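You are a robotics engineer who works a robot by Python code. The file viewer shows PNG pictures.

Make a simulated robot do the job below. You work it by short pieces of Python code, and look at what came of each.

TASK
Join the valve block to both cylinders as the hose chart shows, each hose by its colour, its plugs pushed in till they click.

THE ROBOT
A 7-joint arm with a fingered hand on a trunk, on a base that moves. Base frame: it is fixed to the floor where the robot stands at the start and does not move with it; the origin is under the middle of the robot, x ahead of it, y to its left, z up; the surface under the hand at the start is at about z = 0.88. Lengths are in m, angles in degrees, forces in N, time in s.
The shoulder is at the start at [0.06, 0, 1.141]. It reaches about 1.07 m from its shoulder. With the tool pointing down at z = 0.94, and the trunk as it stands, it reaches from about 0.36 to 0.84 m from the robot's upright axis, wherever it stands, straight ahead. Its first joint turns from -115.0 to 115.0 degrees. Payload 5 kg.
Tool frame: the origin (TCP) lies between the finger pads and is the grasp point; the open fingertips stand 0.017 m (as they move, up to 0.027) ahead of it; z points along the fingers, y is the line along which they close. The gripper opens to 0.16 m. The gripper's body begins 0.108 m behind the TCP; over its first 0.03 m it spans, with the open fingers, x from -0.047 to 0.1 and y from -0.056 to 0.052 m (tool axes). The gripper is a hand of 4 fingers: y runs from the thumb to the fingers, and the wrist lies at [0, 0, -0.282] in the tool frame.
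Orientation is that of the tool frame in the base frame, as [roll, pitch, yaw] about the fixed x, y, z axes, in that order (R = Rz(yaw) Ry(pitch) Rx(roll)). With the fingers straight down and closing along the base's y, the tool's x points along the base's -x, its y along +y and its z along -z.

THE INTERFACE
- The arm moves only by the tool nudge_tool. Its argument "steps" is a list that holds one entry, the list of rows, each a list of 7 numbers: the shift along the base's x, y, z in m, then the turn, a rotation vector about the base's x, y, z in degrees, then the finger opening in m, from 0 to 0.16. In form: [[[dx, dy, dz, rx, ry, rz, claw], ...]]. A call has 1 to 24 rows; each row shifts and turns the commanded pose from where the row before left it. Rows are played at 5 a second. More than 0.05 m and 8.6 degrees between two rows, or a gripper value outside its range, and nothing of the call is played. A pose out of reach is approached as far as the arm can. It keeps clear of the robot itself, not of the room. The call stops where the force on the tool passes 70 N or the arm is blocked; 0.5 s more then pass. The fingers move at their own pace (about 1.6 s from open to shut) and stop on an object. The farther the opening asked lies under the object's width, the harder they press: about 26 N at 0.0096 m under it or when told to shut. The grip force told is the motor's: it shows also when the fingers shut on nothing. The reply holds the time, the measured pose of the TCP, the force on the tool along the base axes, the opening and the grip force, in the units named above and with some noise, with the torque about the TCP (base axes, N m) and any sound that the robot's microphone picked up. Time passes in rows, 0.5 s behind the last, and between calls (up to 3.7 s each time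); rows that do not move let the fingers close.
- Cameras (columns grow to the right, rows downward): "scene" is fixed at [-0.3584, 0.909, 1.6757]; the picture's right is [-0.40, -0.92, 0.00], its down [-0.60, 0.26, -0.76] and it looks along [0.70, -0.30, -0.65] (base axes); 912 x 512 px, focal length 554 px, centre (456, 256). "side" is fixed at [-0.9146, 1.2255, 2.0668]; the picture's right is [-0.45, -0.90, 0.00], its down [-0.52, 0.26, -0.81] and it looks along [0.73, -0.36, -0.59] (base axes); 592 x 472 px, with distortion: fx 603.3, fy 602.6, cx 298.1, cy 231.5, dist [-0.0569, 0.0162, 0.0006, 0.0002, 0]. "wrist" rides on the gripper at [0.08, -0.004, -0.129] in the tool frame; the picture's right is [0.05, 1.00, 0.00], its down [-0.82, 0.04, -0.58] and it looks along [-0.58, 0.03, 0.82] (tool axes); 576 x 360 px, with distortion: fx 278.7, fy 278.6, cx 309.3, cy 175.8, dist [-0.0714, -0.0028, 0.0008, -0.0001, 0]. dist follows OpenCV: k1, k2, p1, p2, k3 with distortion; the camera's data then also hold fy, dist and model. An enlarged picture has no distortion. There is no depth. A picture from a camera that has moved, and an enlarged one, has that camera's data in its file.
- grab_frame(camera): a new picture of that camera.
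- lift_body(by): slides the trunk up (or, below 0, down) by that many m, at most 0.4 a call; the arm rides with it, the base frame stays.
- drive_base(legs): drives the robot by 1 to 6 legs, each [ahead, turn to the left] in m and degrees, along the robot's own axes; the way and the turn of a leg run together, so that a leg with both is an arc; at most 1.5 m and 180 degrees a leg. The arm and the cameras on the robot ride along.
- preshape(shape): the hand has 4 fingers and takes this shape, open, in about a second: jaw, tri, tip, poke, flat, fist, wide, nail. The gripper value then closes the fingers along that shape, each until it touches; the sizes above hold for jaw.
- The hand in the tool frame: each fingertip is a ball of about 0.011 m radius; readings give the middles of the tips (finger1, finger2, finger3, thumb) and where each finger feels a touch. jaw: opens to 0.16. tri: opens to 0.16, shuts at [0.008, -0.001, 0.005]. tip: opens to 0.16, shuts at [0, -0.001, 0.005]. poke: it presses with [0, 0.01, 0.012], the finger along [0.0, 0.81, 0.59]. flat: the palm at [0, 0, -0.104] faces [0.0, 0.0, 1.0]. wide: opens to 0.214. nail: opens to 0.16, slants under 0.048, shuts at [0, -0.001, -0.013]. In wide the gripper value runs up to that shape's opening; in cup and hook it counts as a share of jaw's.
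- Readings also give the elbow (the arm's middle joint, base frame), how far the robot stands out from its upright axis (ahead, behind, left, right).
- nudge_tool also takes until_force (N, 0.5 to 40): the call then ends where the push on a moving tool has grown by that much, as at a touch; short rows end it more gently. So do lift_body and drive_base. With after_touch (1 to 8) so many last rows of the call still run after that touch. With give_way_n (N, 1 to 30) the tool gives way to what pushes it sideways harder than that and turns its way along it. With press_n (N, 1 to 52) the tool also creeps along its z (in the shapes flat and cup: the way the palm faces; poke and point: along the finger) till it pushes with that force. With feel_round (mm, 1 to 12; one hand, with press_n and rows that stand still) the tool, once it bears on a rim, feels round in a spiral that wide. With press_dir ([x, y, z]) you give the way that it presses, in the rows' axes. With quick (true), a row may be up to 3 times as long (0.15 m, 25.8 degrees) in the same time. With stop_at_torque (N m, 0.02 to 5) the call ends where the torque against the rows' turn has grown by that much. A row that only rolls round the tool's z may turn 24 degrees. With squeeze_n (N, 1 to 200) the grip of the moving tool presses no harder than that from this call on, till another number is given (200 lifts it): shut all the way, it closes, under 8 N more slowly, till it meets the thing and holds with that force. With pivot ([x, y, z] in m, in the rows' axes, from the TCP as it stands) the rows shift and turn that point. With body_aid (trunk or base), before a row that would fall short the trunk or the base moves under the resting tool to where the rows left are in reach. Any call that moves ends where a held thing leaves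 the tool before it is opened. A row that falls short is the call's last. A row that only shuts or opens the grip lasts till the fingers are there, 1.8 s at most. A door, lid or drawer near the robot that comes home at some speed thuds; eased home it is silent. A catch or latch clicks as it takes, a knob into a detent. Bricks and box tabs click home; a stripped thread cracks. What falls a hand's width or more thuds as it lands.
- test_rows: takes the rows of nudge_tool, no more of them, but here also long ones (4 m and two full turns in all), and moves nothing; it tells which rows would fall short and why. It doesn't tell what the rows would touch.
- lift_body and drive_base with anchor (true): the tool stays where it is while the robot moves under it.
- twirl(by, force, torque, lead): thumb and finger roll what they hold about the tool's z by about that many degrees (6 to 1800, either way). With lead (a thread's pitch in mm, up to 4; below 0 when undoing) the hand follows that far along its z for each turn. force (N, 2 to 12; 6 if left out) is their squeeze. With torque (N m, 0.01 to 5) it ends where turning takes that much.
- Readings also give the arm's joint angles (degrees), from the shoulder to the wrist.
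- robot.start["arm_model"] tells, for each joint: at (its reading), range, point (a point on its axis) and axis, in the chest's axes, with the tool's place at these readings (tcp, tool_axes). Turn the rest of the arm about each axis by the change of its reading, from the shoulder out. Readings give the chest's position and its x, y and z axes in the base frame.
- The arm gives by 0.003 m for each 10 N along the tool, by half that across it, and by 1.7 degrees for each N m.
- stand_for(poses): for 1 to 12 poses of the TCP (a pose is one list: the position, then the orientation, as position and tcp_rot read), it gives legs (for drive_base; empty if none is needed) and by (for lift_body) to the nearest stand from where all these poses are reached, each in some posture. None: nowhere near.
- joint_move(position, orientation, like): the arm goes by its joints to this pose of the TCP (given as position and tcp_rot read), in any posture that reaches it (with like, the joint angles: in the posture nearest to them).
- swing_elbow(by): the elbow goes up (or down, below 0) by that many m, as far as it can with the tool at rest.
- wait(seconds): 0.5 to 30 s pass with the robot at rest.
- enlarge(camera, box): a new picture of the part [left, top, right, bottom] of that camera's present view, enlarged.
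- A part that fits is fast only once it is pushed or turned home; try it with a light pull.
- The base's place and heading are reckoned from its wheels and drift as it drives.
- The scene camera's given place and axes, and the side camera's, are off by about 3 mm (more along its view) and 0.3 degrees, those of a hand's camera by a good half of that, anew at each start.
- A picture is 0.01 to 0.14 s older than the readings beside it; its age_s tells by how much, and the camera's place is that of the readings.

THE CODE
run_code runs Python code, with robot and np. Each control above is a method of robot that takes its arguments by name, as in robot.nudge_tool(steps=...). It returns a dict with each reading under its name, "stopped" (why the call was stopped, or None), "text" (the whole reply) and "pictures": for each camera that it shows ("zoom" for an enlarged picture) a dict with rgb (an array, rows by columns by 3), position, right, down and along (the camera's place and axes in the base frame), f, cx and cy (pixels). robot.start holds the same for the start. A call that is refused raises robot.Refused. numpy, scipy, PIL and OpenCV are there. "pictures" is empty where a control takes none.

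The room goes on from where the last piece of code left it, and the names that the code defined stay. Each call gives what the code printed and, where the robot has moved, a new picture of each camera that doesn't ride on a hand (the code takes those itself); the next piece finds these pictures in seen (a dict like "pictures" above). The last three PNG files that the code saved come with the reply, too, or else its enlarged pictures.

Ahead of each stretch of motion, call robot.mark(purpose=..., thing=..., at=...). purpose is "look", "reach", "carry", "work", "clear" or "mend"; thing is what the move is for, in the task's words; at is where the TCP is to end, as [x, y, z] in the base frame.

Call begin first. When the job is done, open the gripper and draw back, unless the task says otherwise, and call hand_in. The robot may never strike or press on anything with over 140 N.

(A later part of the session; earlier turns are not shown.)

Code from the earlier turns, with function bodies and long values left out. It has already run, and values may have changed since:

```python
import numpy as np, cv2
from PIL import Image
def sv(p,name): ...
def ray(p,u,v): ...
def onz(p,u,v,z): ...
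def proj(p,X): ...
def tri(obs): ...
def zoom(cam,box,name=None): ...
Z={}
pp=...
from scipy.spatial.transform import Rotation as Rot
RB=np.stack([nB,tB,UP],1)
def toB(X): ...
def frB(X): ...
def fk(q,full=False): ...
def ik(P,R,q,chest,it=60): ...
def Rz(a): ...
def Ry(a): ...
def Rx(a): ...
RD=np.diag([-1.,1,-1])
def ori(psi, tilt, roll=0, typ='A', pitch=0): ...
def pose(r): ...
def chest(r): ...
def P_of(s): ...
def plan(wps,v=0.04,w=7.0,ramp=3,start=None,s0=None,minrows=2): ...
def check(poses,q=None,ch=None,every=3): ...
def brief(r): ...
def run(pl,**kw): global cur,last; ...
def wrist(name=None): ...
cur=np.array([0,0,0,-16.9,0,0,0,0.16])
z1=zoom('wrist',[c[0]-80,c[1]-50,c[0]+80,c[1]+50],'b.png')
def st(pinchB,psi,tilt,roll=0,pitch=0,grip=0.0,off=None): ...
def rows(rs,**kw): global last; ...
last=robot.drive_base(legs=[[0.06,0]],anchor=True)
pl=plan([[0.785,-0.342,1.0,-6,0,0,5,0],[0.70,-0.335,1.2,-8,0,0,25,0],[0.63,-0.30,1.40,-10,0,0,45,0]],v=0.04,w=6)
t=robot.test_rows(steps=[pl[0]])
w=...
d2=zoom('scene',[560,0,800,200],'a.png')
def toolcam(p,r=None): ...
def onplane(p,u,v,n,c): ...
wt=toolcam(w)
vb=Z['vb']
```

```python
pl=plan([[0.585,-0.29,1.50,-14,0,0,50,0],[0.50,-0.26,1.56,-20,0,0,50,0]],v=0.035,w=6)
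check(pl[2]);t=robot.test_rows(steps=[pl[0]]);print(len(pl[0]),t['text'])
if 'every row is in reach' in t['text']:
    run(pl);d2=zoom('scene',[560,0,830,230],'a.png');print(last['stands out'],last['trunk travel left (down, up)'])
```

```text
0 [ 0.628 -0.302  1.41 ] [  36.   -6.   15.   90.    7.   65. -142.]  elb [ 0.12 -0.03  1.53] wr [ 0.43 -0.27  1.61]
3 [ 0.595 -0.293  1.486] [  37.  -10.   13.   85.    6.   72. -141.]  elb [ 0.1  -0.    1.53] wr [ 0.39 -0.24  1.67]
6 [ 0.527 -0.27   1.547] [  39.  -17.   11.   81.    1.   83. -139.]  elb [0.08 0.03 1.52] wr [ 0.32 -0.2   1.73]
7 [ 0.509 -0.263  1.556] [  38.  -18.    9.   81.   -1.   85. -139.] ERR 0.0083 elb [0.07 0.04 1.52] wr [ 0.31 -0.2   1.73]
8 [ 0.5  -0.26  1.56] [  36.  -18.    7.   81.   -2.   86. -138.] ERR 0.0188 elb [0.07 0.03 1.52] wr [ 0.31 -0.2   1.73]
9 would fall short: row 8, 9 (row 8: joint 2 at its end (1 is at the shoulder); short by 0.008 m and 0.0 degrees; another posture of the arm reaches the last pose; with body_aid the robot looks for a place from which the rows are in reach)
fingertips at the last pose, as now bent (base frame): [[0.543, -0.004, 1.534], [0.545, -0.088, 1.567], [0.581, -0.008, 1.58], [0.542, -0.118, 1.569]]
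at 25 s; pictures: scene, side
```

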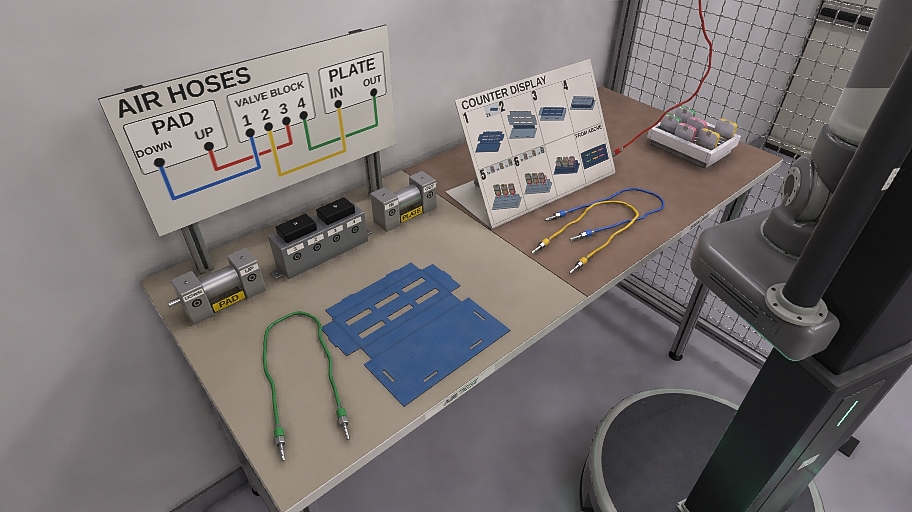

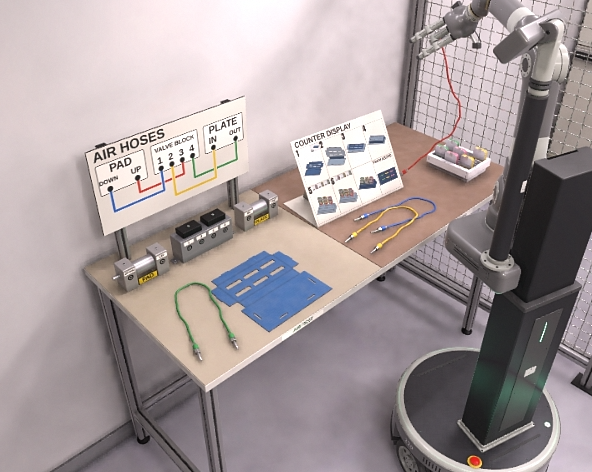

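```python
pl=plan([[0.59,-0.29,1.50,-14,0,0,42,0],[0.50,-0.26,1.55,-20,0,0,35,0]],v=0.035,w=6)
check(pl[2]);t=robot.test_rows(steps=[pl[0]]);print(len(pl[0]),t['text'])
if 'every row is in reach' in t['text']:
    run(pl);d2=zoom('scene',[560,0,830,230],'a.png');print(last['stands out'],last['trunk travel left (down, up)'])
```

```text
0 [ 0.629 -0.302  1.41 ] [  36.   -5.   15.   89.    6.   66. -141.]  elb [ 0.13 -0.03  1.53] wr [ 0.43 -0.27  1.61]
3 [ 0.6   -0.293  1.487] [  37.   -5.   16.   76.   -5.   83. -138.]  elb [ 0.13 -0.03  1.53] wr [ 0.41 -0.25  1.69]
6 [ 0.529 -0.27   1.541] [  38.   -7.   15.   66.  -18.  103. -140.]  elb [ 0.12 -0.02  1.53] wr [ 0.37 -0.22  1.77]
8 [ 0.5  -0.26  1.55] [  38.   -9.   14.   65.  -22.  110. -142.]  elb [ 0.11 -0.01  1.53] wr [ 0.35 -0.2   1.78]
9 every row is in reach
fingertips at the last pose, as now bent (base frame): [[0.537, -0.004, 1.529], [0.548, -0.087, 1.56], [0.586, -0.008, 1.564], [0.545, -0.118, 1.561]]
t 26.9 B [ 0.5014 -0.2612  1.5513] F(B) [-0.   0.2 -0.1] M [-0.01 -0.02  0.02] gap 0.0075 gf 20.2 q [36.2, -8.7, 13.1, 64.6, -22.6, 109.7, -140.8] stopped None
    fingertips: [[0.0302, 0.0967, 0.0038], [0.0008, 0.0141, -0.0118], [-0.0302, 0.0948, 0.004], [0.0002, -0.017, -0.014]]
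    touch: [-, [-0.0001, 0.0059, -0.0107], -, [-0.0004, -0.008, -0.0108]]
    joints allow a turn about the tool's z of: [330.0, -30.0]
[0.542, 0.302, 0.345, 0.345] [-0.75, 0.24]
at 27 s; pictures: scene, side, a.png
```

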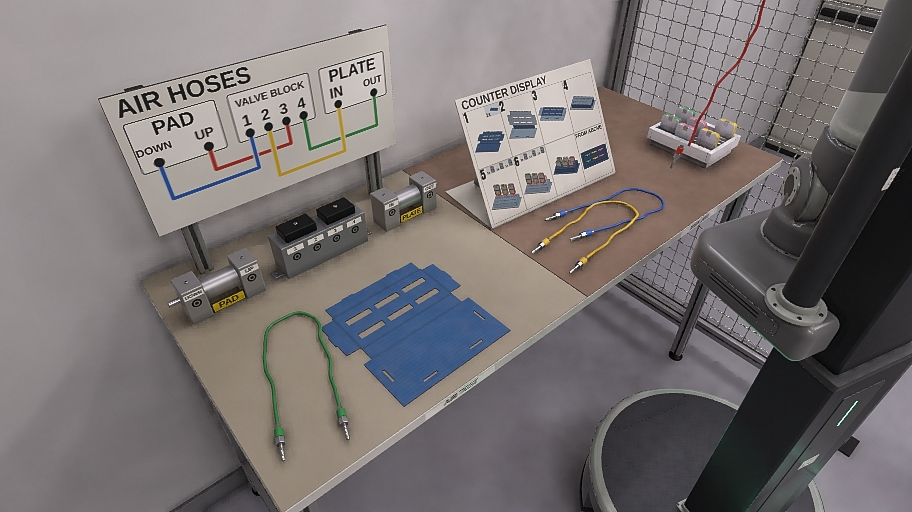

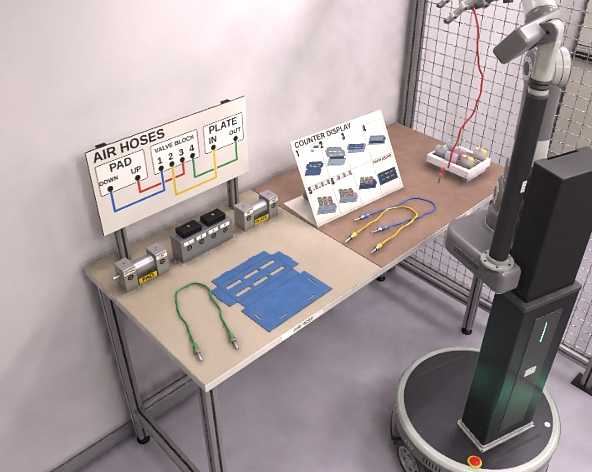

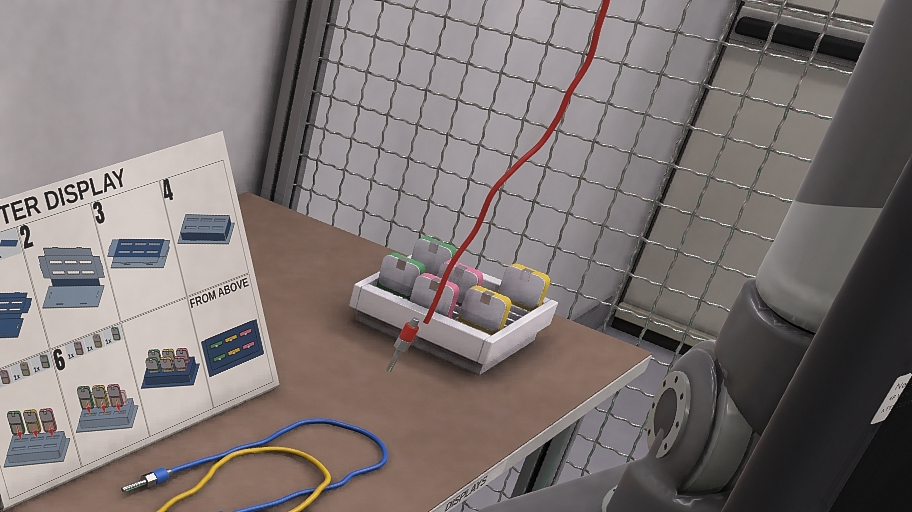

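```python
robot.mark(purpose='carry',thing='red hose',at=frB([0.535,0.70,1.55]).tolist())
last=robot.drive_base(legs=[[0,107],[0.57,0],[0,-60]]);brief(last);print(last['robot x, y, heading'],toB(last['chest position']))
P,R=pose(last);print(Rot.from_matrix(RB.T@R@RD).as_euler('ZYX',degrees=True))
w4=wrist('a.png')
```

```text
t 49.8 B [0.5147 0.7064 1.5502] F(B) [-0.2 -0.  -1.2] M [-0.   -0.01  0.  ] gap 0.0071 gf 19.9 q [36.0, -8.5, 13.2, 64.3, -22.9, 109.9, -140.7] stopped None
    fingertips: [[0.0293, 0.0939, 0.0037], [0.001, 0.0138, -0.0121], [-0.03, 0.0939, 0.0052], [0.0002, -0.017, -0.014]]
    touch: [-, [-0.0001, 0.0057, -0.01], -, [-0.0002, -0.0075, -0.0111]]
[-0.1256, 0.5341, 47.5] [0.0364 0.5438 1.1419]
[ 27.3 -35.1  -0.2]
at 50 s; pictures: scene, side, a.png
```

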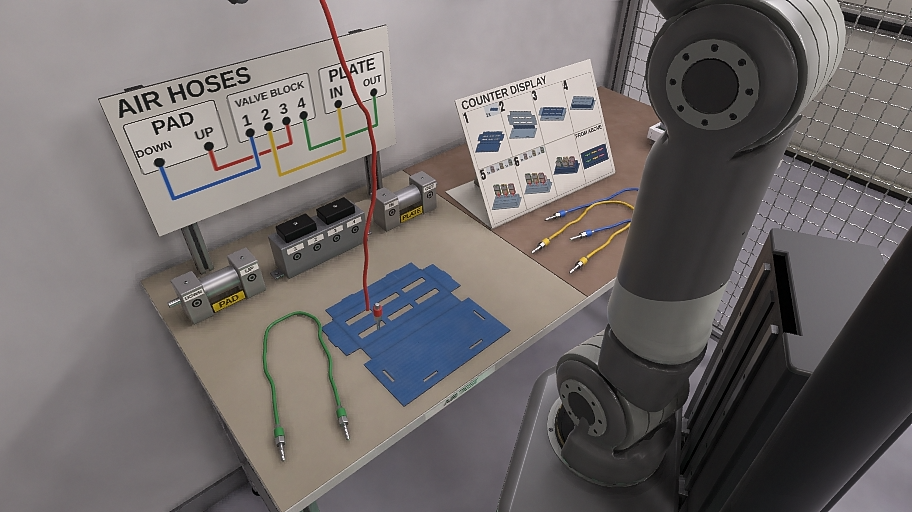

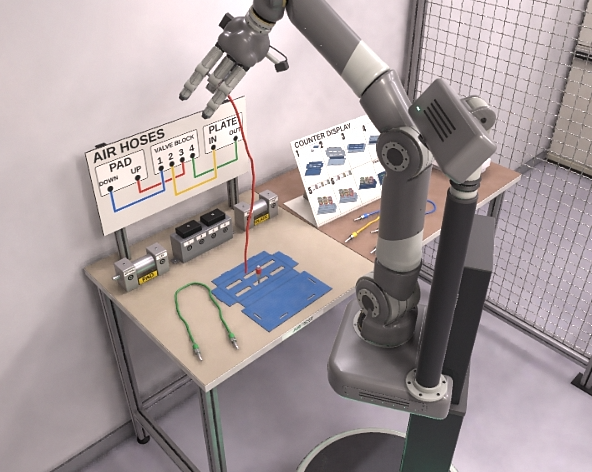

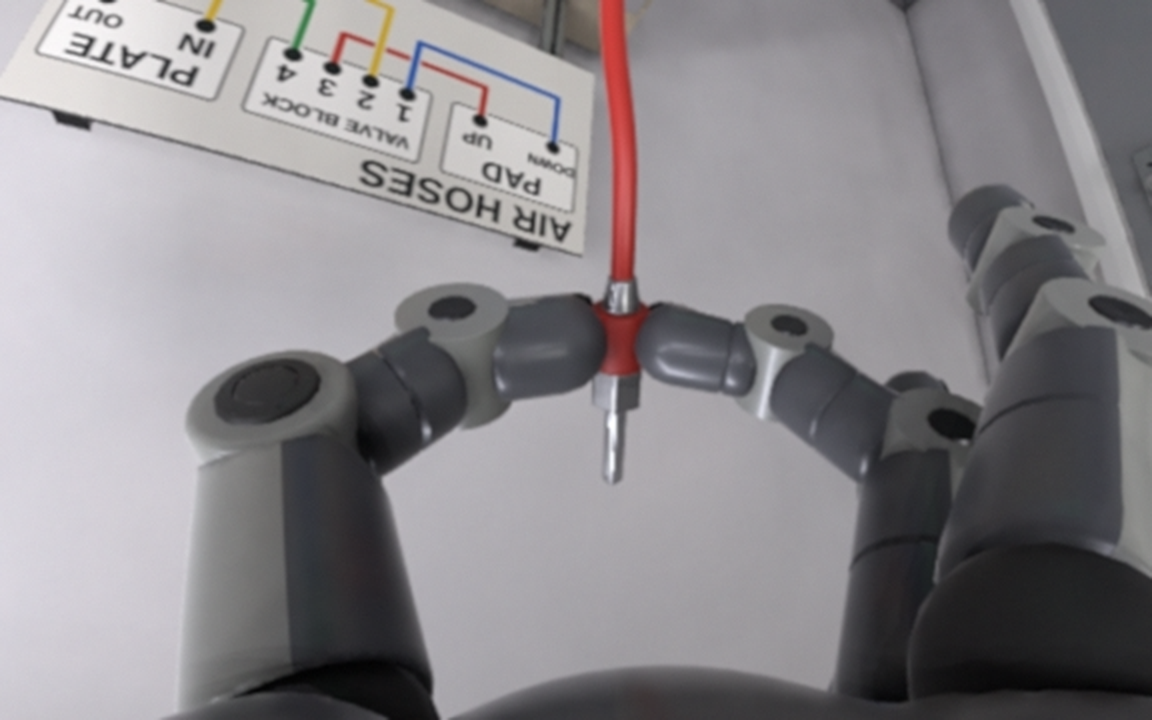

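```python
a1=zoom('scene',[300,260,460,350],'a.png');a2=zoom('side',[205,225,305,305],'b.png')
a3=zoom('scene',[300,260,460,350],'c.png')
print(toB(onz(a1,456,300,0.97)))
```

```text
[0.5178 0.643  0.97  ]
at 55 s; pictures: a.png, b.png, c.png
```

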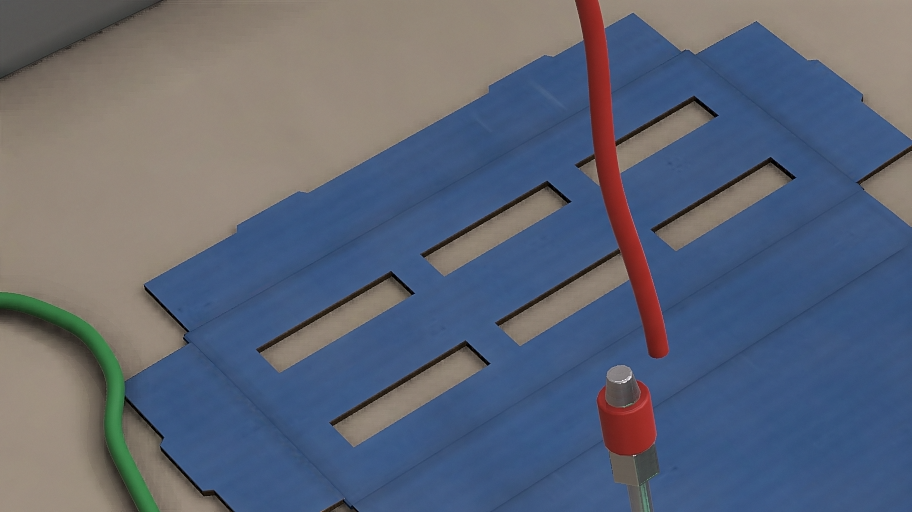

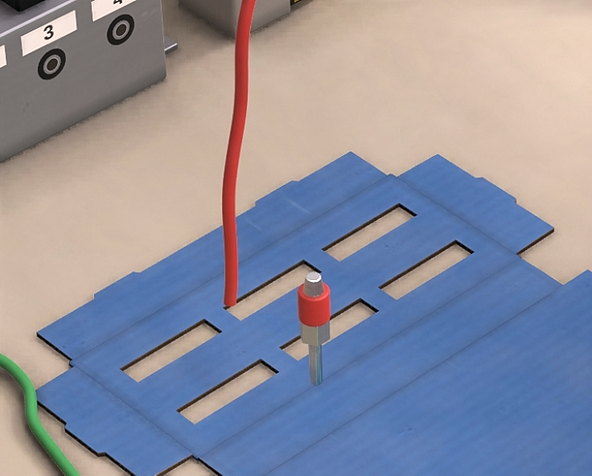

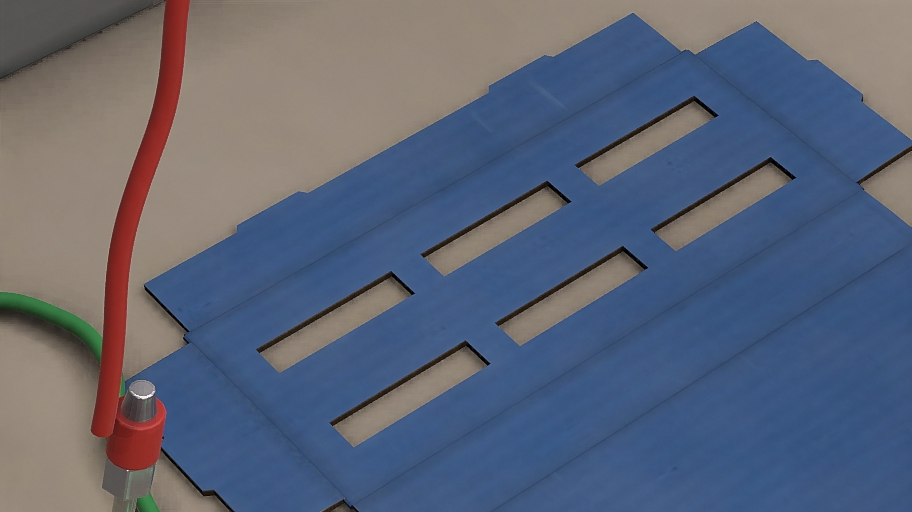

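```python
cur=np.array([0,0,0,27.3,0,0,35,0.0])
robot.mark(purpose='carry',thing='red hose plug to valve port 3',at=frB([0.74,0.57,0.93]).tolist())
pl=plan([[0.56,0.62,1.49,18,0,0,30,0],[0.585,0.60,1.40,12,0,3,26,0],[0.62,0.585,1.22,5,0,14,17,0]],v=0.03,w=5)
check(pl[2]);t=robot.test_rows(steps=[pl[0]]);print(len(pl[0]),t['text'])
if 'every row is in reach' in t['text']:
    run(pl);w5=wrist('a.png')
```

```text
0 [0.518 0.698 1.548] [  36.   -8.   12.   65.  -23.  109. -141.]  elb [0.07 0.58 1.53] wr [0.37 0.63 1.78]
3 [0.548 0.638 1.514] [  39.   -7.    9.   68.  -23.  107. -142.]  elb [0.08 0.58 1.53] wr [0.41 0.59 1.75]
6 [0.575 0.606 1.441] [  41.   -6.    8.   78.  -20.   98. -136.]  elb [0.09 0.58 1.53] wr [0.45 0.57 1.69]
9 [0.594 0.595 1.359] [  41.   -4.    7.   87.  -15.   89. -132.]  elb [0.1  0.58 1.53] wr [0.49 0.55 1.62]
12 [0.611 0.587 1.276] [  42.    0.    6.   94.   -8.   81. -131.]  elb [0.13 0.57 1.53] wr [0.52 0.53 1.54]
15 [0.62  0.585 1.22 ] [  43.    5.    5.   97.   -3.   78. -133.]  elb [0.16 0.56 1.52] wr [0.55 0.51 1.48]
16 every row is in reach
fingertips at the last pose, as now bent (base frame): [[0.357, 0.812, 1.23], [0.416, 0.747, 1.235], [0.41, 0.834, 1.246], [0.428, 0.72, 1.229]]
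t 58.5 B [0.6211 0.5856 1.2192] F(B) [ 0.1  0.1 -0.5] M [-0.03 -0.04 -0.03] gap 0.0068 gf 20.0 q [40.4, 4.6, 2.0, 97.3, -3.0, 77.6, -132.9] stopped None
    fingertips: [[0.0293, 0.0939, 0.0037], [0.001, 0.0138, -0.0121], [-0.03, 0.0939, 0.0052], [0.0002, -0.017, -0.014]]
    touch: [-, [0.0001, 0.006, -0.0096], -, [0.0005, -0.0073, -0.0109]]
    joints allow a turn about the tool's z of: [300.0, -40.0]
at 59 s; pictures: scene, side, a.png
```

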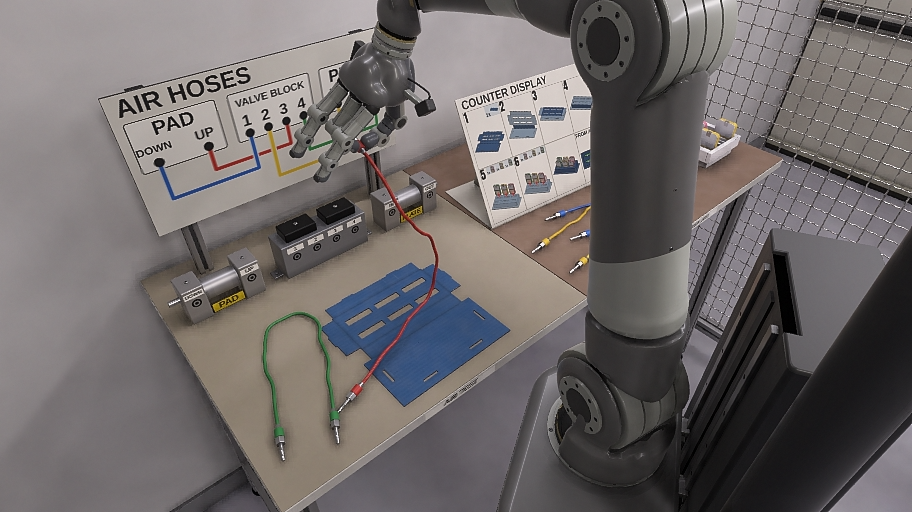

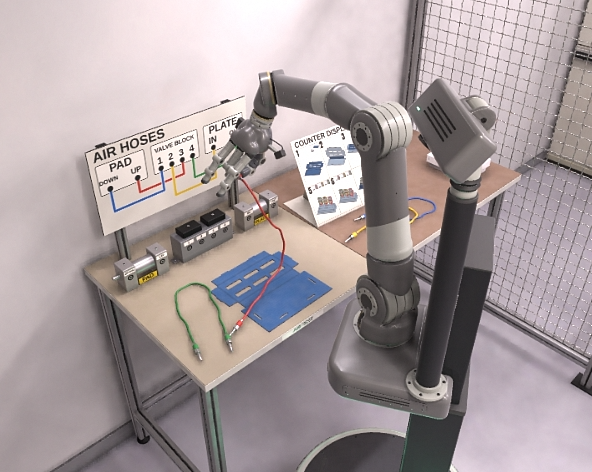

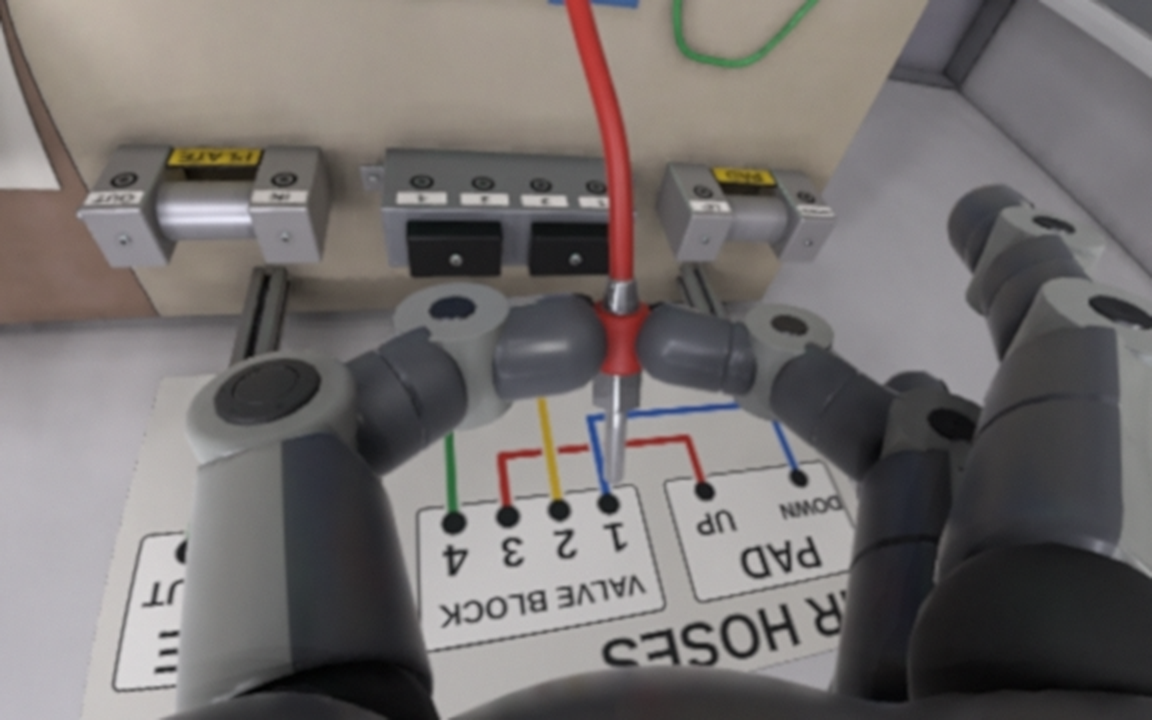

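```python
a1=zoom('scene',[255,360,415,470],'a.png')
zb=zoom('wrist',[40,40,240,165],'b.png');zc=zoom('wrist',[230,40,430,165],'c.png')
```

```text
at 59 s; pictures: a.png, b.png, c.png
```

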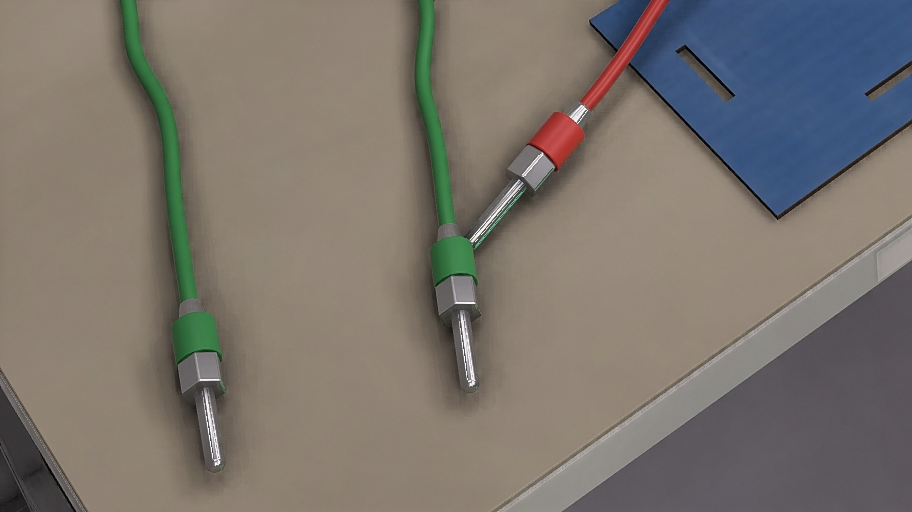

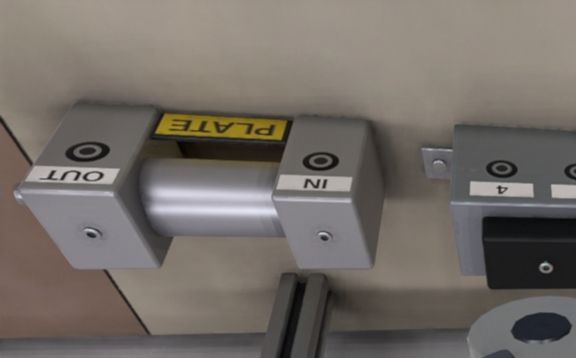

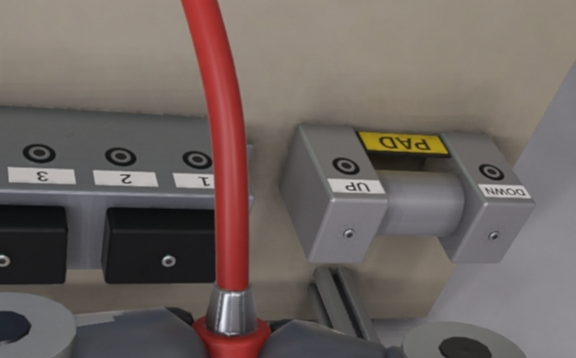

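```python
obs5={'OUT':(zb,87.5,151.5),'IN':(zb,321,161.5),'4':(zb,502,169),'3':(zc,39,153.5),'2':(zc,121,156.5),'1':(zc,197.5,159.5),'UP':(zc,346,165.5),'DOWN':(zc,492,171.5)}
SCN={}
for k,o in pp.items():
    a,u,v=o[0];SCN[k]=toB(onz(Z[a],u,v,0.928))
    print(k,SCN[k],toB(onz(*obs5[k],0.928)),toB(onz(*obs5[k],0.928))-SCN[k])
print(toB(onz(a1,556,138,0.89)),toB(onz(a1,470,245,0.884)))
```

```text
DOWN [0.797  0.8726 0.928 ] [0.7829 0.8744 0.928 ] [-0.0142  0.0018  0.    ]
UP [0.7969 0.7627 0.928 ] [0.7838 0.7641 0.928 ] [-0.0131  0.0014  0.    ]
1 [0.7964 0.6636 0.928 ] [0.7846 0.6648 0.928 ] [-0.0117  0.0012  0.    ]
2 [0.7965 0.6168 0.928 ] [0.7851 0.6179 0.928 ] [-0.0114  0.0011  0.    ]
3 [0.7964 0.5698 0.928 ] [0.7857 0.5707 0.928 ] [-0.0106  0.0008 -0.    ]
4 [0.796  0.5233 0.928 ] [0.786  0.5239 0.928 ] [-0.01    0.0006  0.    ]
IN [0.796  0.4243 0.928 ] [0.7867 0.4244 0.928 ] [-0.0092  0.0001 -0.    ]
OUT [0.7956 0.3152 0.928 ] [0.7873 0.3143 0.928 ] [-0.0083 -0.0009 -0.    ]
[0.4624 0.7375 0.89  ] [0.4475 0.7836 0.884 ]
at 59 s; pictures: none, as the robot has not moved
```

```python
RB0=RB.copy()
def toS(X): return RB0.T@np.asarray(X)
Wp=np.array([onz(*obs5[k],0.928) for k in SCN]);Sp=np.array([SCN[k] for k in SCN])
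def setframe(Wp,Sp):
    global RB,OB
    a=Wp[:,:2]-Wp[:,:2].mean(0);b=Sp[:,:2]-Sp[:,:2].mean(0)
    th=np.arctan2((b[:,0]*a[:,1]-b[:,1]*a[:,0]).sum(),(a*b).sum());RB=Rz(np.degrees(th));OB=Sp.mean(0)-RB.T@Wp.mean(0);OB[2]=0
    print(np.degrees(th),OB)
setframe(Wp,Sp)
def toB(X): return RB.T@np.asarray(X)+OB
def frB(X): return RB@(np.asarray(X,float)-OB)
def vB(v): return RB.T@np.asarray(v)
def brief(r):
    p,R=pose(r)
    print('t',r['clock'],'B',toB(p),'F(B)',np.round(vB(r['ft_force']),1),'M',np.round(vB(r['moment']),2),'gap',r['finger_gap'],'gf',r['finger_force'],'q',r['joint angles'])
    known=('clock','position','tcp_rot','ft_force','moment','finger_gap','finger_force','shape','joint angles','elbow','trunk','robot x','stands','chest','joints allow')
    for l in r['text'].split('\n'):
        if not l.startswith(known):print('   ',l)
    if 'mean force' in r: print('    mean F(B)',np.round(vB(r['mean force']),2))
PORT={k:np.array([0.7965,SCN[k][1],0.928]) for k in SCN}
PLUG0=np.array([0,-0.001,-0.010])
def go(wps,v=0.04,w=7,ramp=3,show=False,**kw):
    pl=plan(wps,v=v,w=w,ramp=ramp)
    if show: check(pl[2])
    rs=pl[0]
    if len(rs)>24:
        k=int(np.ceil(len(rs)/24));P,R=pose(last);rs=[]
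        idx=list(range(k-1,len(pl[0]),k));idx+=[] if idx[-1]==len(pl[0])-1 else [len(pl[0])-1]
        for i in idx:
            p2,R2=pl[2][i];rs.append([float(x) for x in np.r_[p2-P,np.degrees(Rot.from_matrix(R2@R.T).as_rotvec()),pl[0][i][6]]]);P,R=p2,R2
    t=robot.test_rows(steps=[rs])
    if 'every row is in reach' not in t['text']:
        print(t['text']);check(pl[2]);raise RuntimeError('not in reach')
    return run(pl,**kw)
robot.mark(purpose='mend',thing='red hose, its free plug off the green plug',at=frB([0.64,0.37,1.24]).tolist())
go([[0.64,0.37,1.24,-5,0,10,15,0]],v=0.035,show=True)
```

```text
17.522614652906473 [0.0047 0.0078 0.    ]
0 [0.632 0.576 1.22 ] [  41.    5.    2.   97.   -3.   78. -134.]  elb [0.17 0.57 1.52] wr [0.56 0.5  1.48]
3 [0.635 0.494 1.228] [  46.    7.   -2.   92.   -5.   82. -139.]  elb [0.18 0.56 1.52] wr [0.56 0.43 1.49]
6 [0.639 0.401 1.237] [  51.   12.   -6.   84.   -8.   88. -144.]  elb [0.21 0.53 1.51] wr [0.56 0.35 1.5 ]
8 [0.64 0.37 1.24] [  53.   15.   -7.   81.   -9.   90. -146.]  elb [0.22 0.52 1.51] wr [0.56 0.33 1.51]
t 61.6 B [0.6383 0.3679 1.241 ] F(B) [-1.3  0.6 -0.3] M [ 0.02 -0.02 -0.02] gap 0.0068 gf 20.2 q [55.3, 14.5, -4.3, 80.7, -10.1, 90.8, -145.1]
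    fingertips: [[0.0293, 0.0939, 0.0037], [0.001, 0.0138, -0.0121], [-0.03, 0.0939, 0.0052], [0.0002, -0.0158, -0.0143]]
    touch: [-, [-0.0001, 0.0055, -0.0089], -, [0.0003, -0.0081, -0.01]]
at 62 s; pictures: scene, side
```

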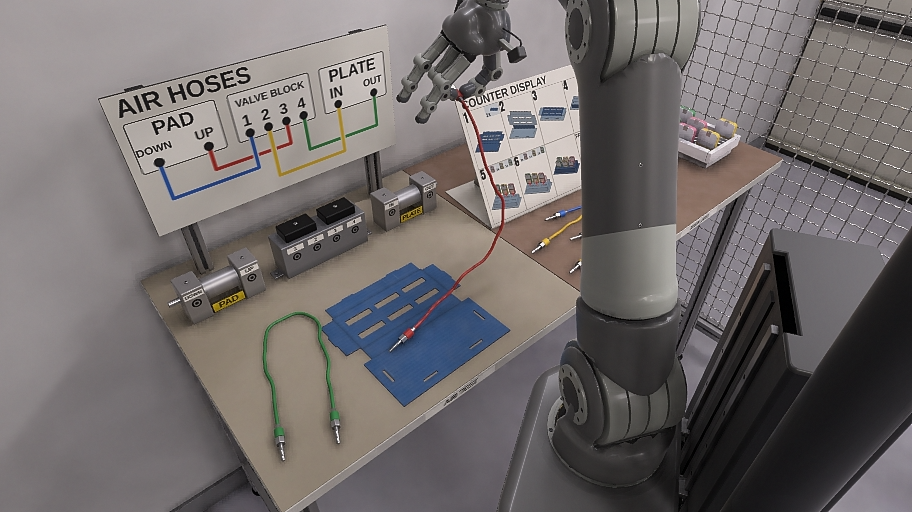

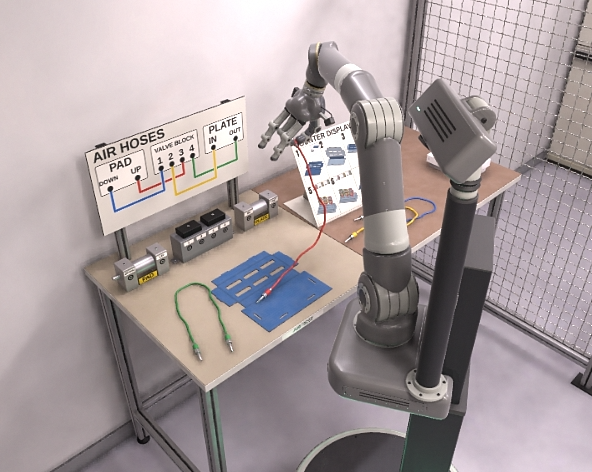

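```python
robot.mark(purpose='carry',thing='red hose plug to valve port 3',at=frB([0.722,0.575,0.92]).tolist())
go([[0.66,0.41,1.10,-3,0,18,8,0],[0.685,0.50,0.985,0,0,34,2,0],st([0.7215,0.5698,0.930],0,0,44,0,off=PLUG0)],v=0.03,w=6,show=True,squeeze_n=15)
w6=wrist('a.png');z8=zoom('wrist',[230,165,390,265],'b.png');s8=zoom('scene',[270,170,430,290],'c.png')
```

```text
0 [0.64  0.369 1.232] [  55.   15.   -4.   81.  -10.   90. -145.]  elb [0.22 0.52 1.5 ] wr [0.57 0.32 1.5 ]
3 [0.65  0.387 1.158] [  55.   20.   -3.   85.   -6.   85. -145.]  elb [0.25 0.51 1.49] wr [0.6  0.32 1.43]
6 [0.664 0.421 1.079] [  55.   27.   -1.   87.   -1.   83. -147.]  elb [0.29 0.49 1.47] wr [0.63 0.33 1.34]
9 [0.677 0.474 1.012] [  55.   36.    3.   85.    5.   84. -150.]  elb [0.33 0.47 1.43] wr [0.66 0.33 1.26]
12 [0.699 0.534 0.955] [  54.   46.    6.   82.   11.   83. -151.]  elb [0.38 0.46 1.38] wr [0.7  0.36 1.17]
15 [0.721 0.577 0.924] [  53.   52.    8.   79.   14.   83. -151.]  elb [0.4  0.46 1.35] wr [0.72 0.38 1.13]
t 65.7 B [0.7219 0.5785 0.9239] F(B) [ 0.3 -0.2 -0.2] M [-0.03  0.01  0.02] gap 0.0063 gf 14.9 q [53.6, 51.6, 9.3, 79.1, 13.9, 81.5, -149.9]
    fingertips: [[0.0293, 0.0939, 0.0037], [0.001, 0.0138, -0.0121], [-0.03, 0.0939, 0.0052], [0.0, -0.0168, -0.0142]]
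    touch: [-, [-0.0006, 0.0061, -0.0093], -, [-0.0001, -0.0077, -0.0087]]
at 66 s; pictures: scene, side, a.png, b.png, c.png
```

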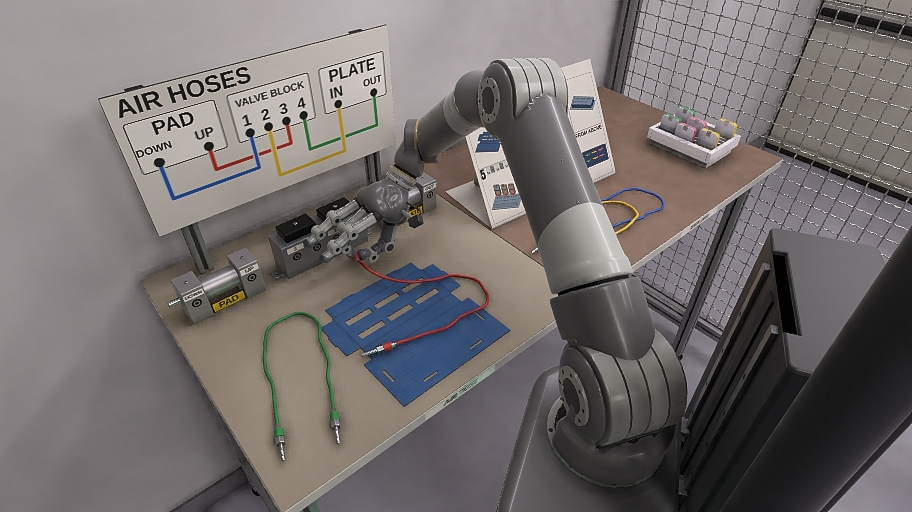

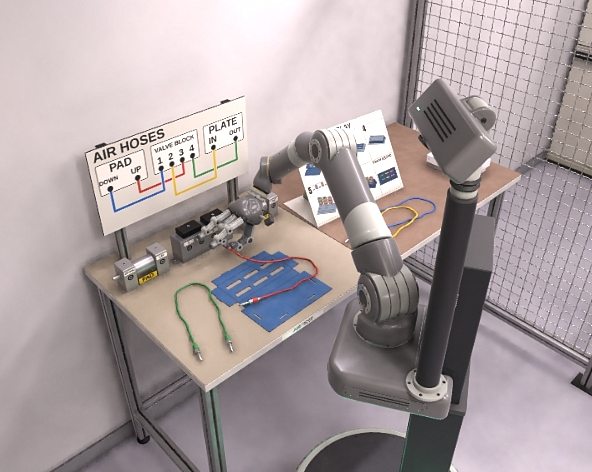

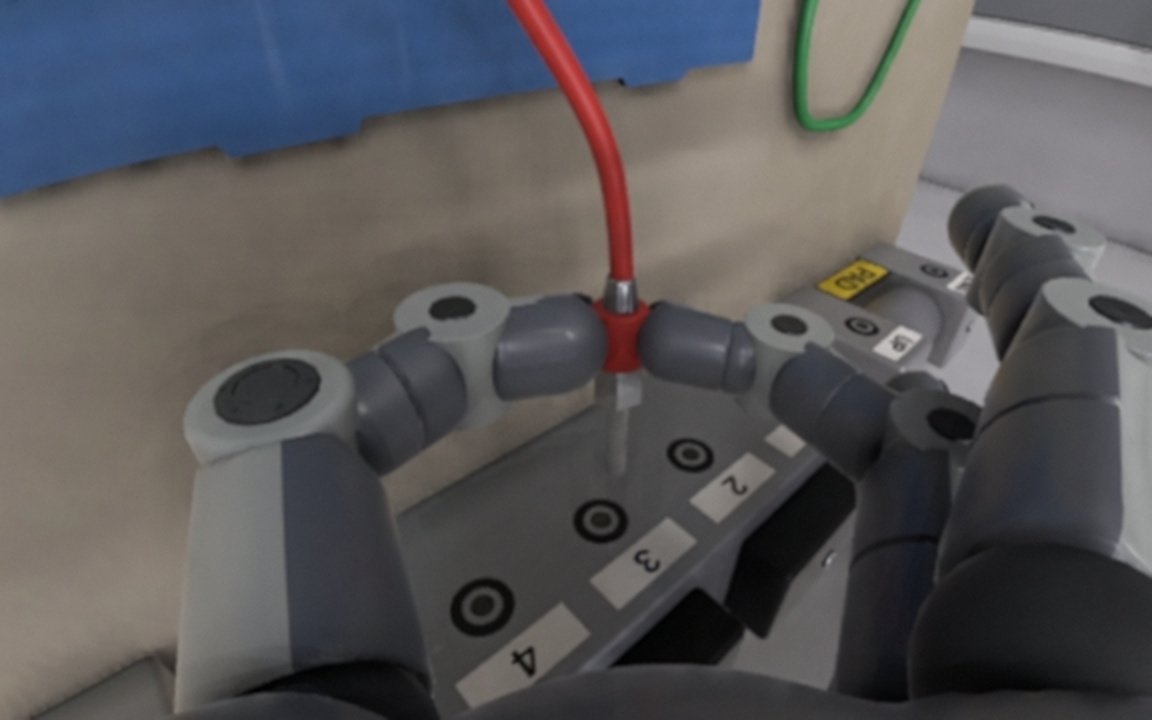

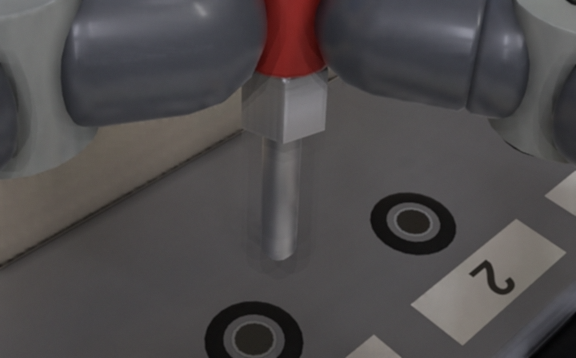

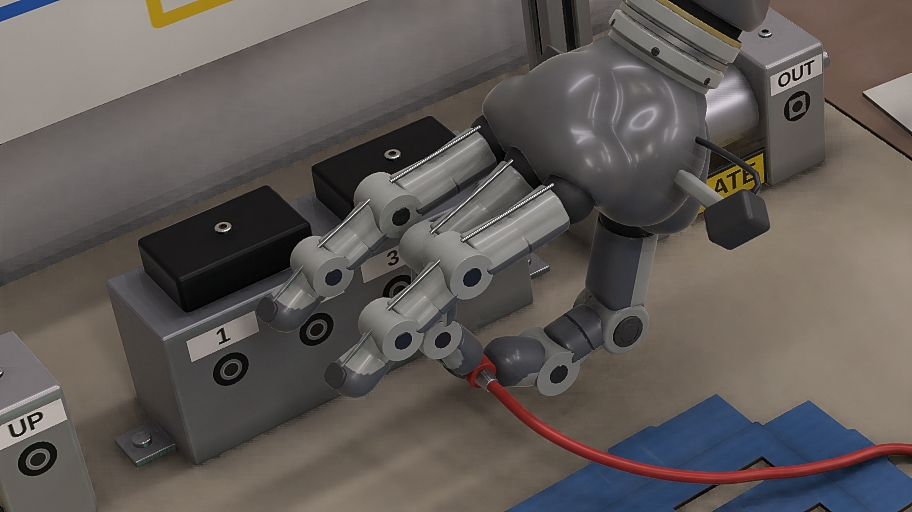

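```python
def big(p,name,k=2):
    im=p['rgb'].astype(float);lo,hi=np.percentile(im,[0.5,99.5]);im=np.clip((im-lo)/(hi-lo),0,1)**0.8*255
    Image.fromarray(im.astype(np.uint8)).resize((im.shape[1]*k,im.shape[0]*k),Image.BICUBIC).save(name)
za=zoom('wrist',[262,135,358,195]);big(za,'a.png')
zb2=zoom('wrist',[250,205,362,275]);big(zb2,'b.png')
def ports_in(p,thr=None):
    g=cv2.cvtColor(p['rgb'],cv2.COLOR_RGB2GRAY);g=cv2.GaussianBlur(g,(0,0),0.8);out={}
    for k,X in PORT.items():
        if 'scenecam' in p: Xw=RB0@X
        else: Xw=frB(X)
        if (Xw-p['position'])@p['along']<0.02: continue
        c=proj(p,Xw);rad=p['f']*0.0095/np.linalg.norm(Xw-p['position'])
        if not(rad<c[0]<g.shape[1]-rad and rad*0.6<c[1]<g.shape[0]-rad*0.6):continue
        x0,y0=np.maximum(c-2.2*rad,0).astype(int);x1,y1=(c+2.2*rad).astype(int);sub=g[y0:y1,x0:x1]
        t=(np.percentile(sub,3)+np.median(sub))/2
        cs,_=cv2.findContours((sub<t).astype(np.uint8),cv2.RETR_EXTERNAL,cv2.CHAIN_APPROX_NONE);best=None
        for cc in cs:
            if len(cc)<20:continue
            (ex,ey),(ea,eb),an=cv2.fitEllipse(cc);ar=cv2.contourArea(cc)
            if abs(ar/(np.pi*ea*eb/4+1e-9)-1)<0.05 and 0.65<max(ea,eb)/2/rad<1.35:
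                dd=np.hypot(ex+x0-c[0],ey+y0-c[1])
                if best is None or dd<best[0]:best=(dd,ex+x0,ey+y0,max(ea,eb))
        if best:out[k]=best[1:]
    return out
zp=zoom('wrist',[215,190,385,330]);o6=ports_in(zp);print(o6)
def onface(p,u,v,a=0.7965):
    n=RB[:,0];return toB(onplane(p,u,v,n,frB([a,0,0])@n))
for k,(u,v,dm) in o6.items():
    X,e=tri([(zp,u,v),obs5[k]]);print(k,onface(zp,u,v),'tri',toB(X),e)
```

```text
{'2': (np.float64(401.02061462402344), np.float64(94.08953857421875), 59.53858947753906), '3': (np.float64(289.66344451904297), np.float64(176.7265167236328), 67.84637451171875), '4': (np.float64(139.7888641357422), np.float64(287.9767837524414), 86.32312774658203)}
2 [0.7965 0.6163 0.9288] tri [0.7965 0.6169 0.9285] [0.00045401357840665744, 0.00045401357840663977]
3 [0.7965 0.5694 0.9288] tri [0.7964 0.5696 0.9286] [0.00032901673852987425, 0.0003290167385297664]
4 [0.7965 0.5223 0.9287] tri [0.7962 0.5227 0.9286] [0.0005016245090485156, 0.0005016245090483938]
at 66 s; pictures: a.png, b.png
```

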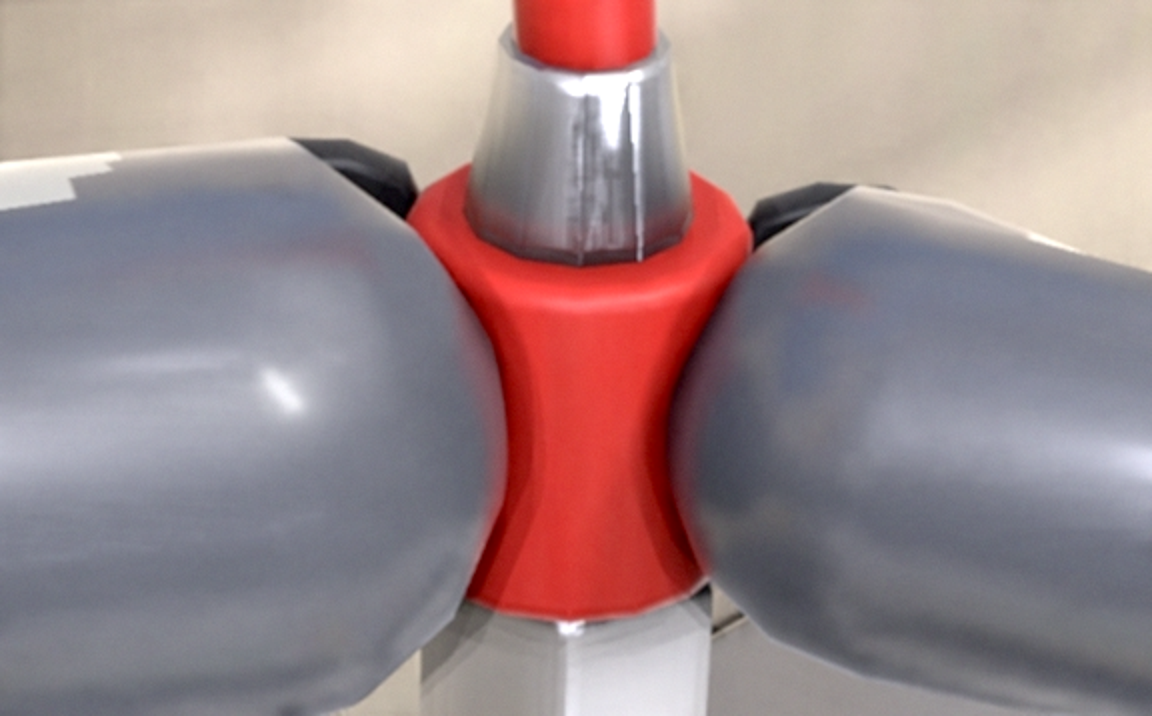

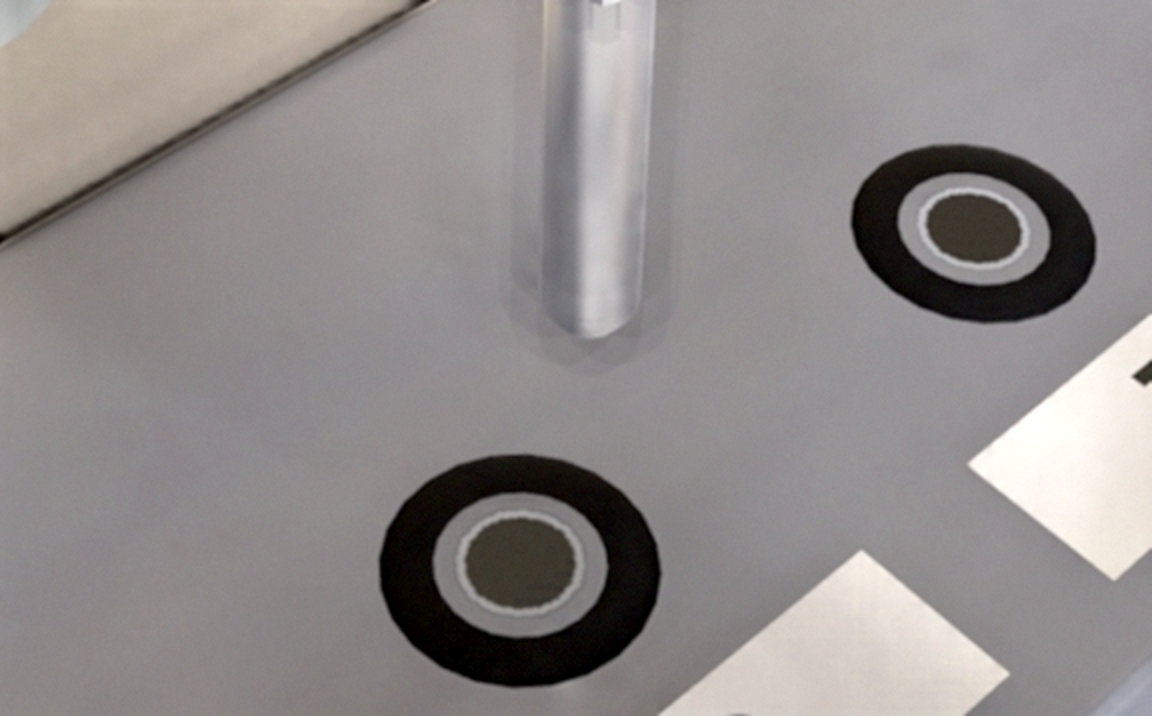

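```python
def reg(p):
    q=dict(p);M=RB@RB0.T;q['position']=frB(toS(p['position']))+np.array([0,0,0.0006])
    for k in('right','down','along'):q[k]=M@p[k]
    return q
for n,uv in [('tail end',(281,112)),('tail base',(279,143)),('tip c',(267,338))]: print(n,RB0.T@onz(z1,*uv,0.8875))
s9=zoom('scene',[330,235,390,275]);sv(s9,'a.png')
s10=zoom('side',[205,225,255,265]);sv(s10,'b.png')
```

```text
tail end [ 0.7895 -0.3409  0.8875]
tail base [ 0.7962 -0.3416  0.8875]
tip c [ 0.8507 -0.3473  0.8875]
at 66 s; pictures: a.png, b.png
```

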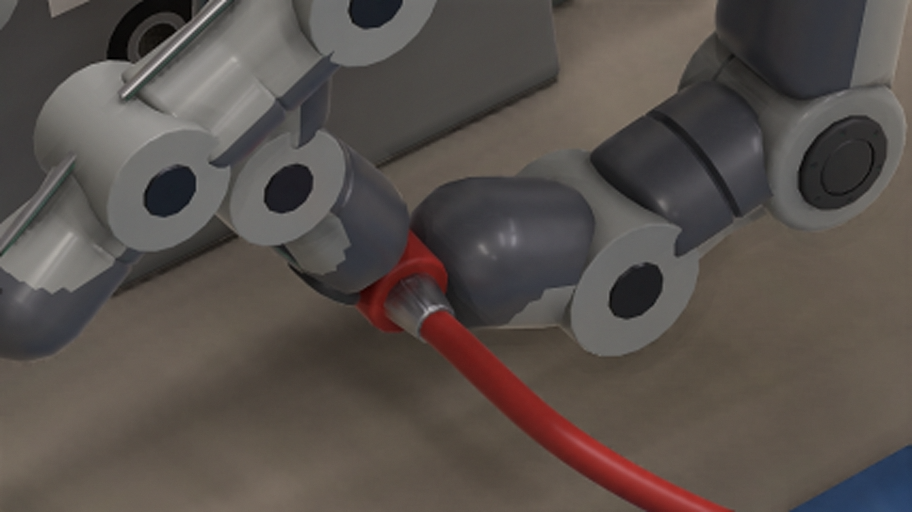

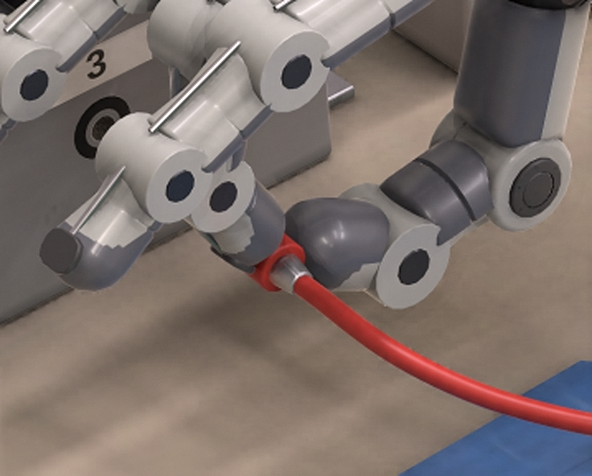

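```python
P,R=pose(last)
def toT(X): P,R=pose(last);return R.T@(X-P)
X,e=tri([(za,585/2,40/2),(reg(s9),431,322)]);print('tail end',toT(X),e)
X2,e=tri([(za,578/2,205/2),(reg(s9),408,297)]);print('tail base',toT(X2),e)
X3,e=tri([(w6,452/2,308/2),(reg(s9),636,290)]);print('thumb DIP',toT(X3),e)
X3,e=tri([(w6,789/2,324/2),(reg(s9),289,188)]);print('f DIP',toT(X3),e)
def tip_from(X,p,u,v,L):
    o,d=ray(p,u,v);m=o-X;bq=m@d;s=-bq+np.sqrt(bq*bq-(m@m-L*L));return o+s*d
T=tip_from(X,zb2,592/2,287/2,0.0615);print('tip',toT(T),toB(T),'dir tool',toT(T)-toT(X),'dir B',vB(T-X)/0.0615)
# same with the tail on z = const, for sensitivity
for zt in(-0.010,-0.008,-0.006):
    Xt=onplane(toolcam(za),585/2,40/2,[0,0,1],zt);Tt=tip_from(Xt,toolcam(zb2),592/2,287/2,0.0615);print(Xt,Tt)
```

```text
tail end [ 0.0162 -0.001  -0.0063] [0.0004458391393695291, 0.00044583913936960246]
tail base [ 0.0087 -0.001  -0.0067] [0.000259970085607559, 0.00025997008560782437]
thumb DIP [ 0.0146 -0.0394 -0.0218] [0.00020153110518532057, 0.0002015311051850276]
f DIP [ 0.0131  0.0385 -0.0195] [0.0001438139435981871, 0.00014381394359780337]
tip [-0.045   0.0004 -0.0117] [0.7668 0.5703 0.9328] dir tool [-0.0612  0.0013 -0.0054] dir B [ 0.9953 -0.0511  0.0823]
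[ 0.0186 -0.0014 -0.01  ] [-0.0428  0.0003 -0.0138]
[ 0.0175 -0.0013 -0.008 ] [-0.0438  0.0003 -0.0129]
[ 0.0165 -0.0012 -0.006 ] [-0.0447  0.0003 -0.012 ]
at 66 s; pictures: none, as the robot has not moved
```

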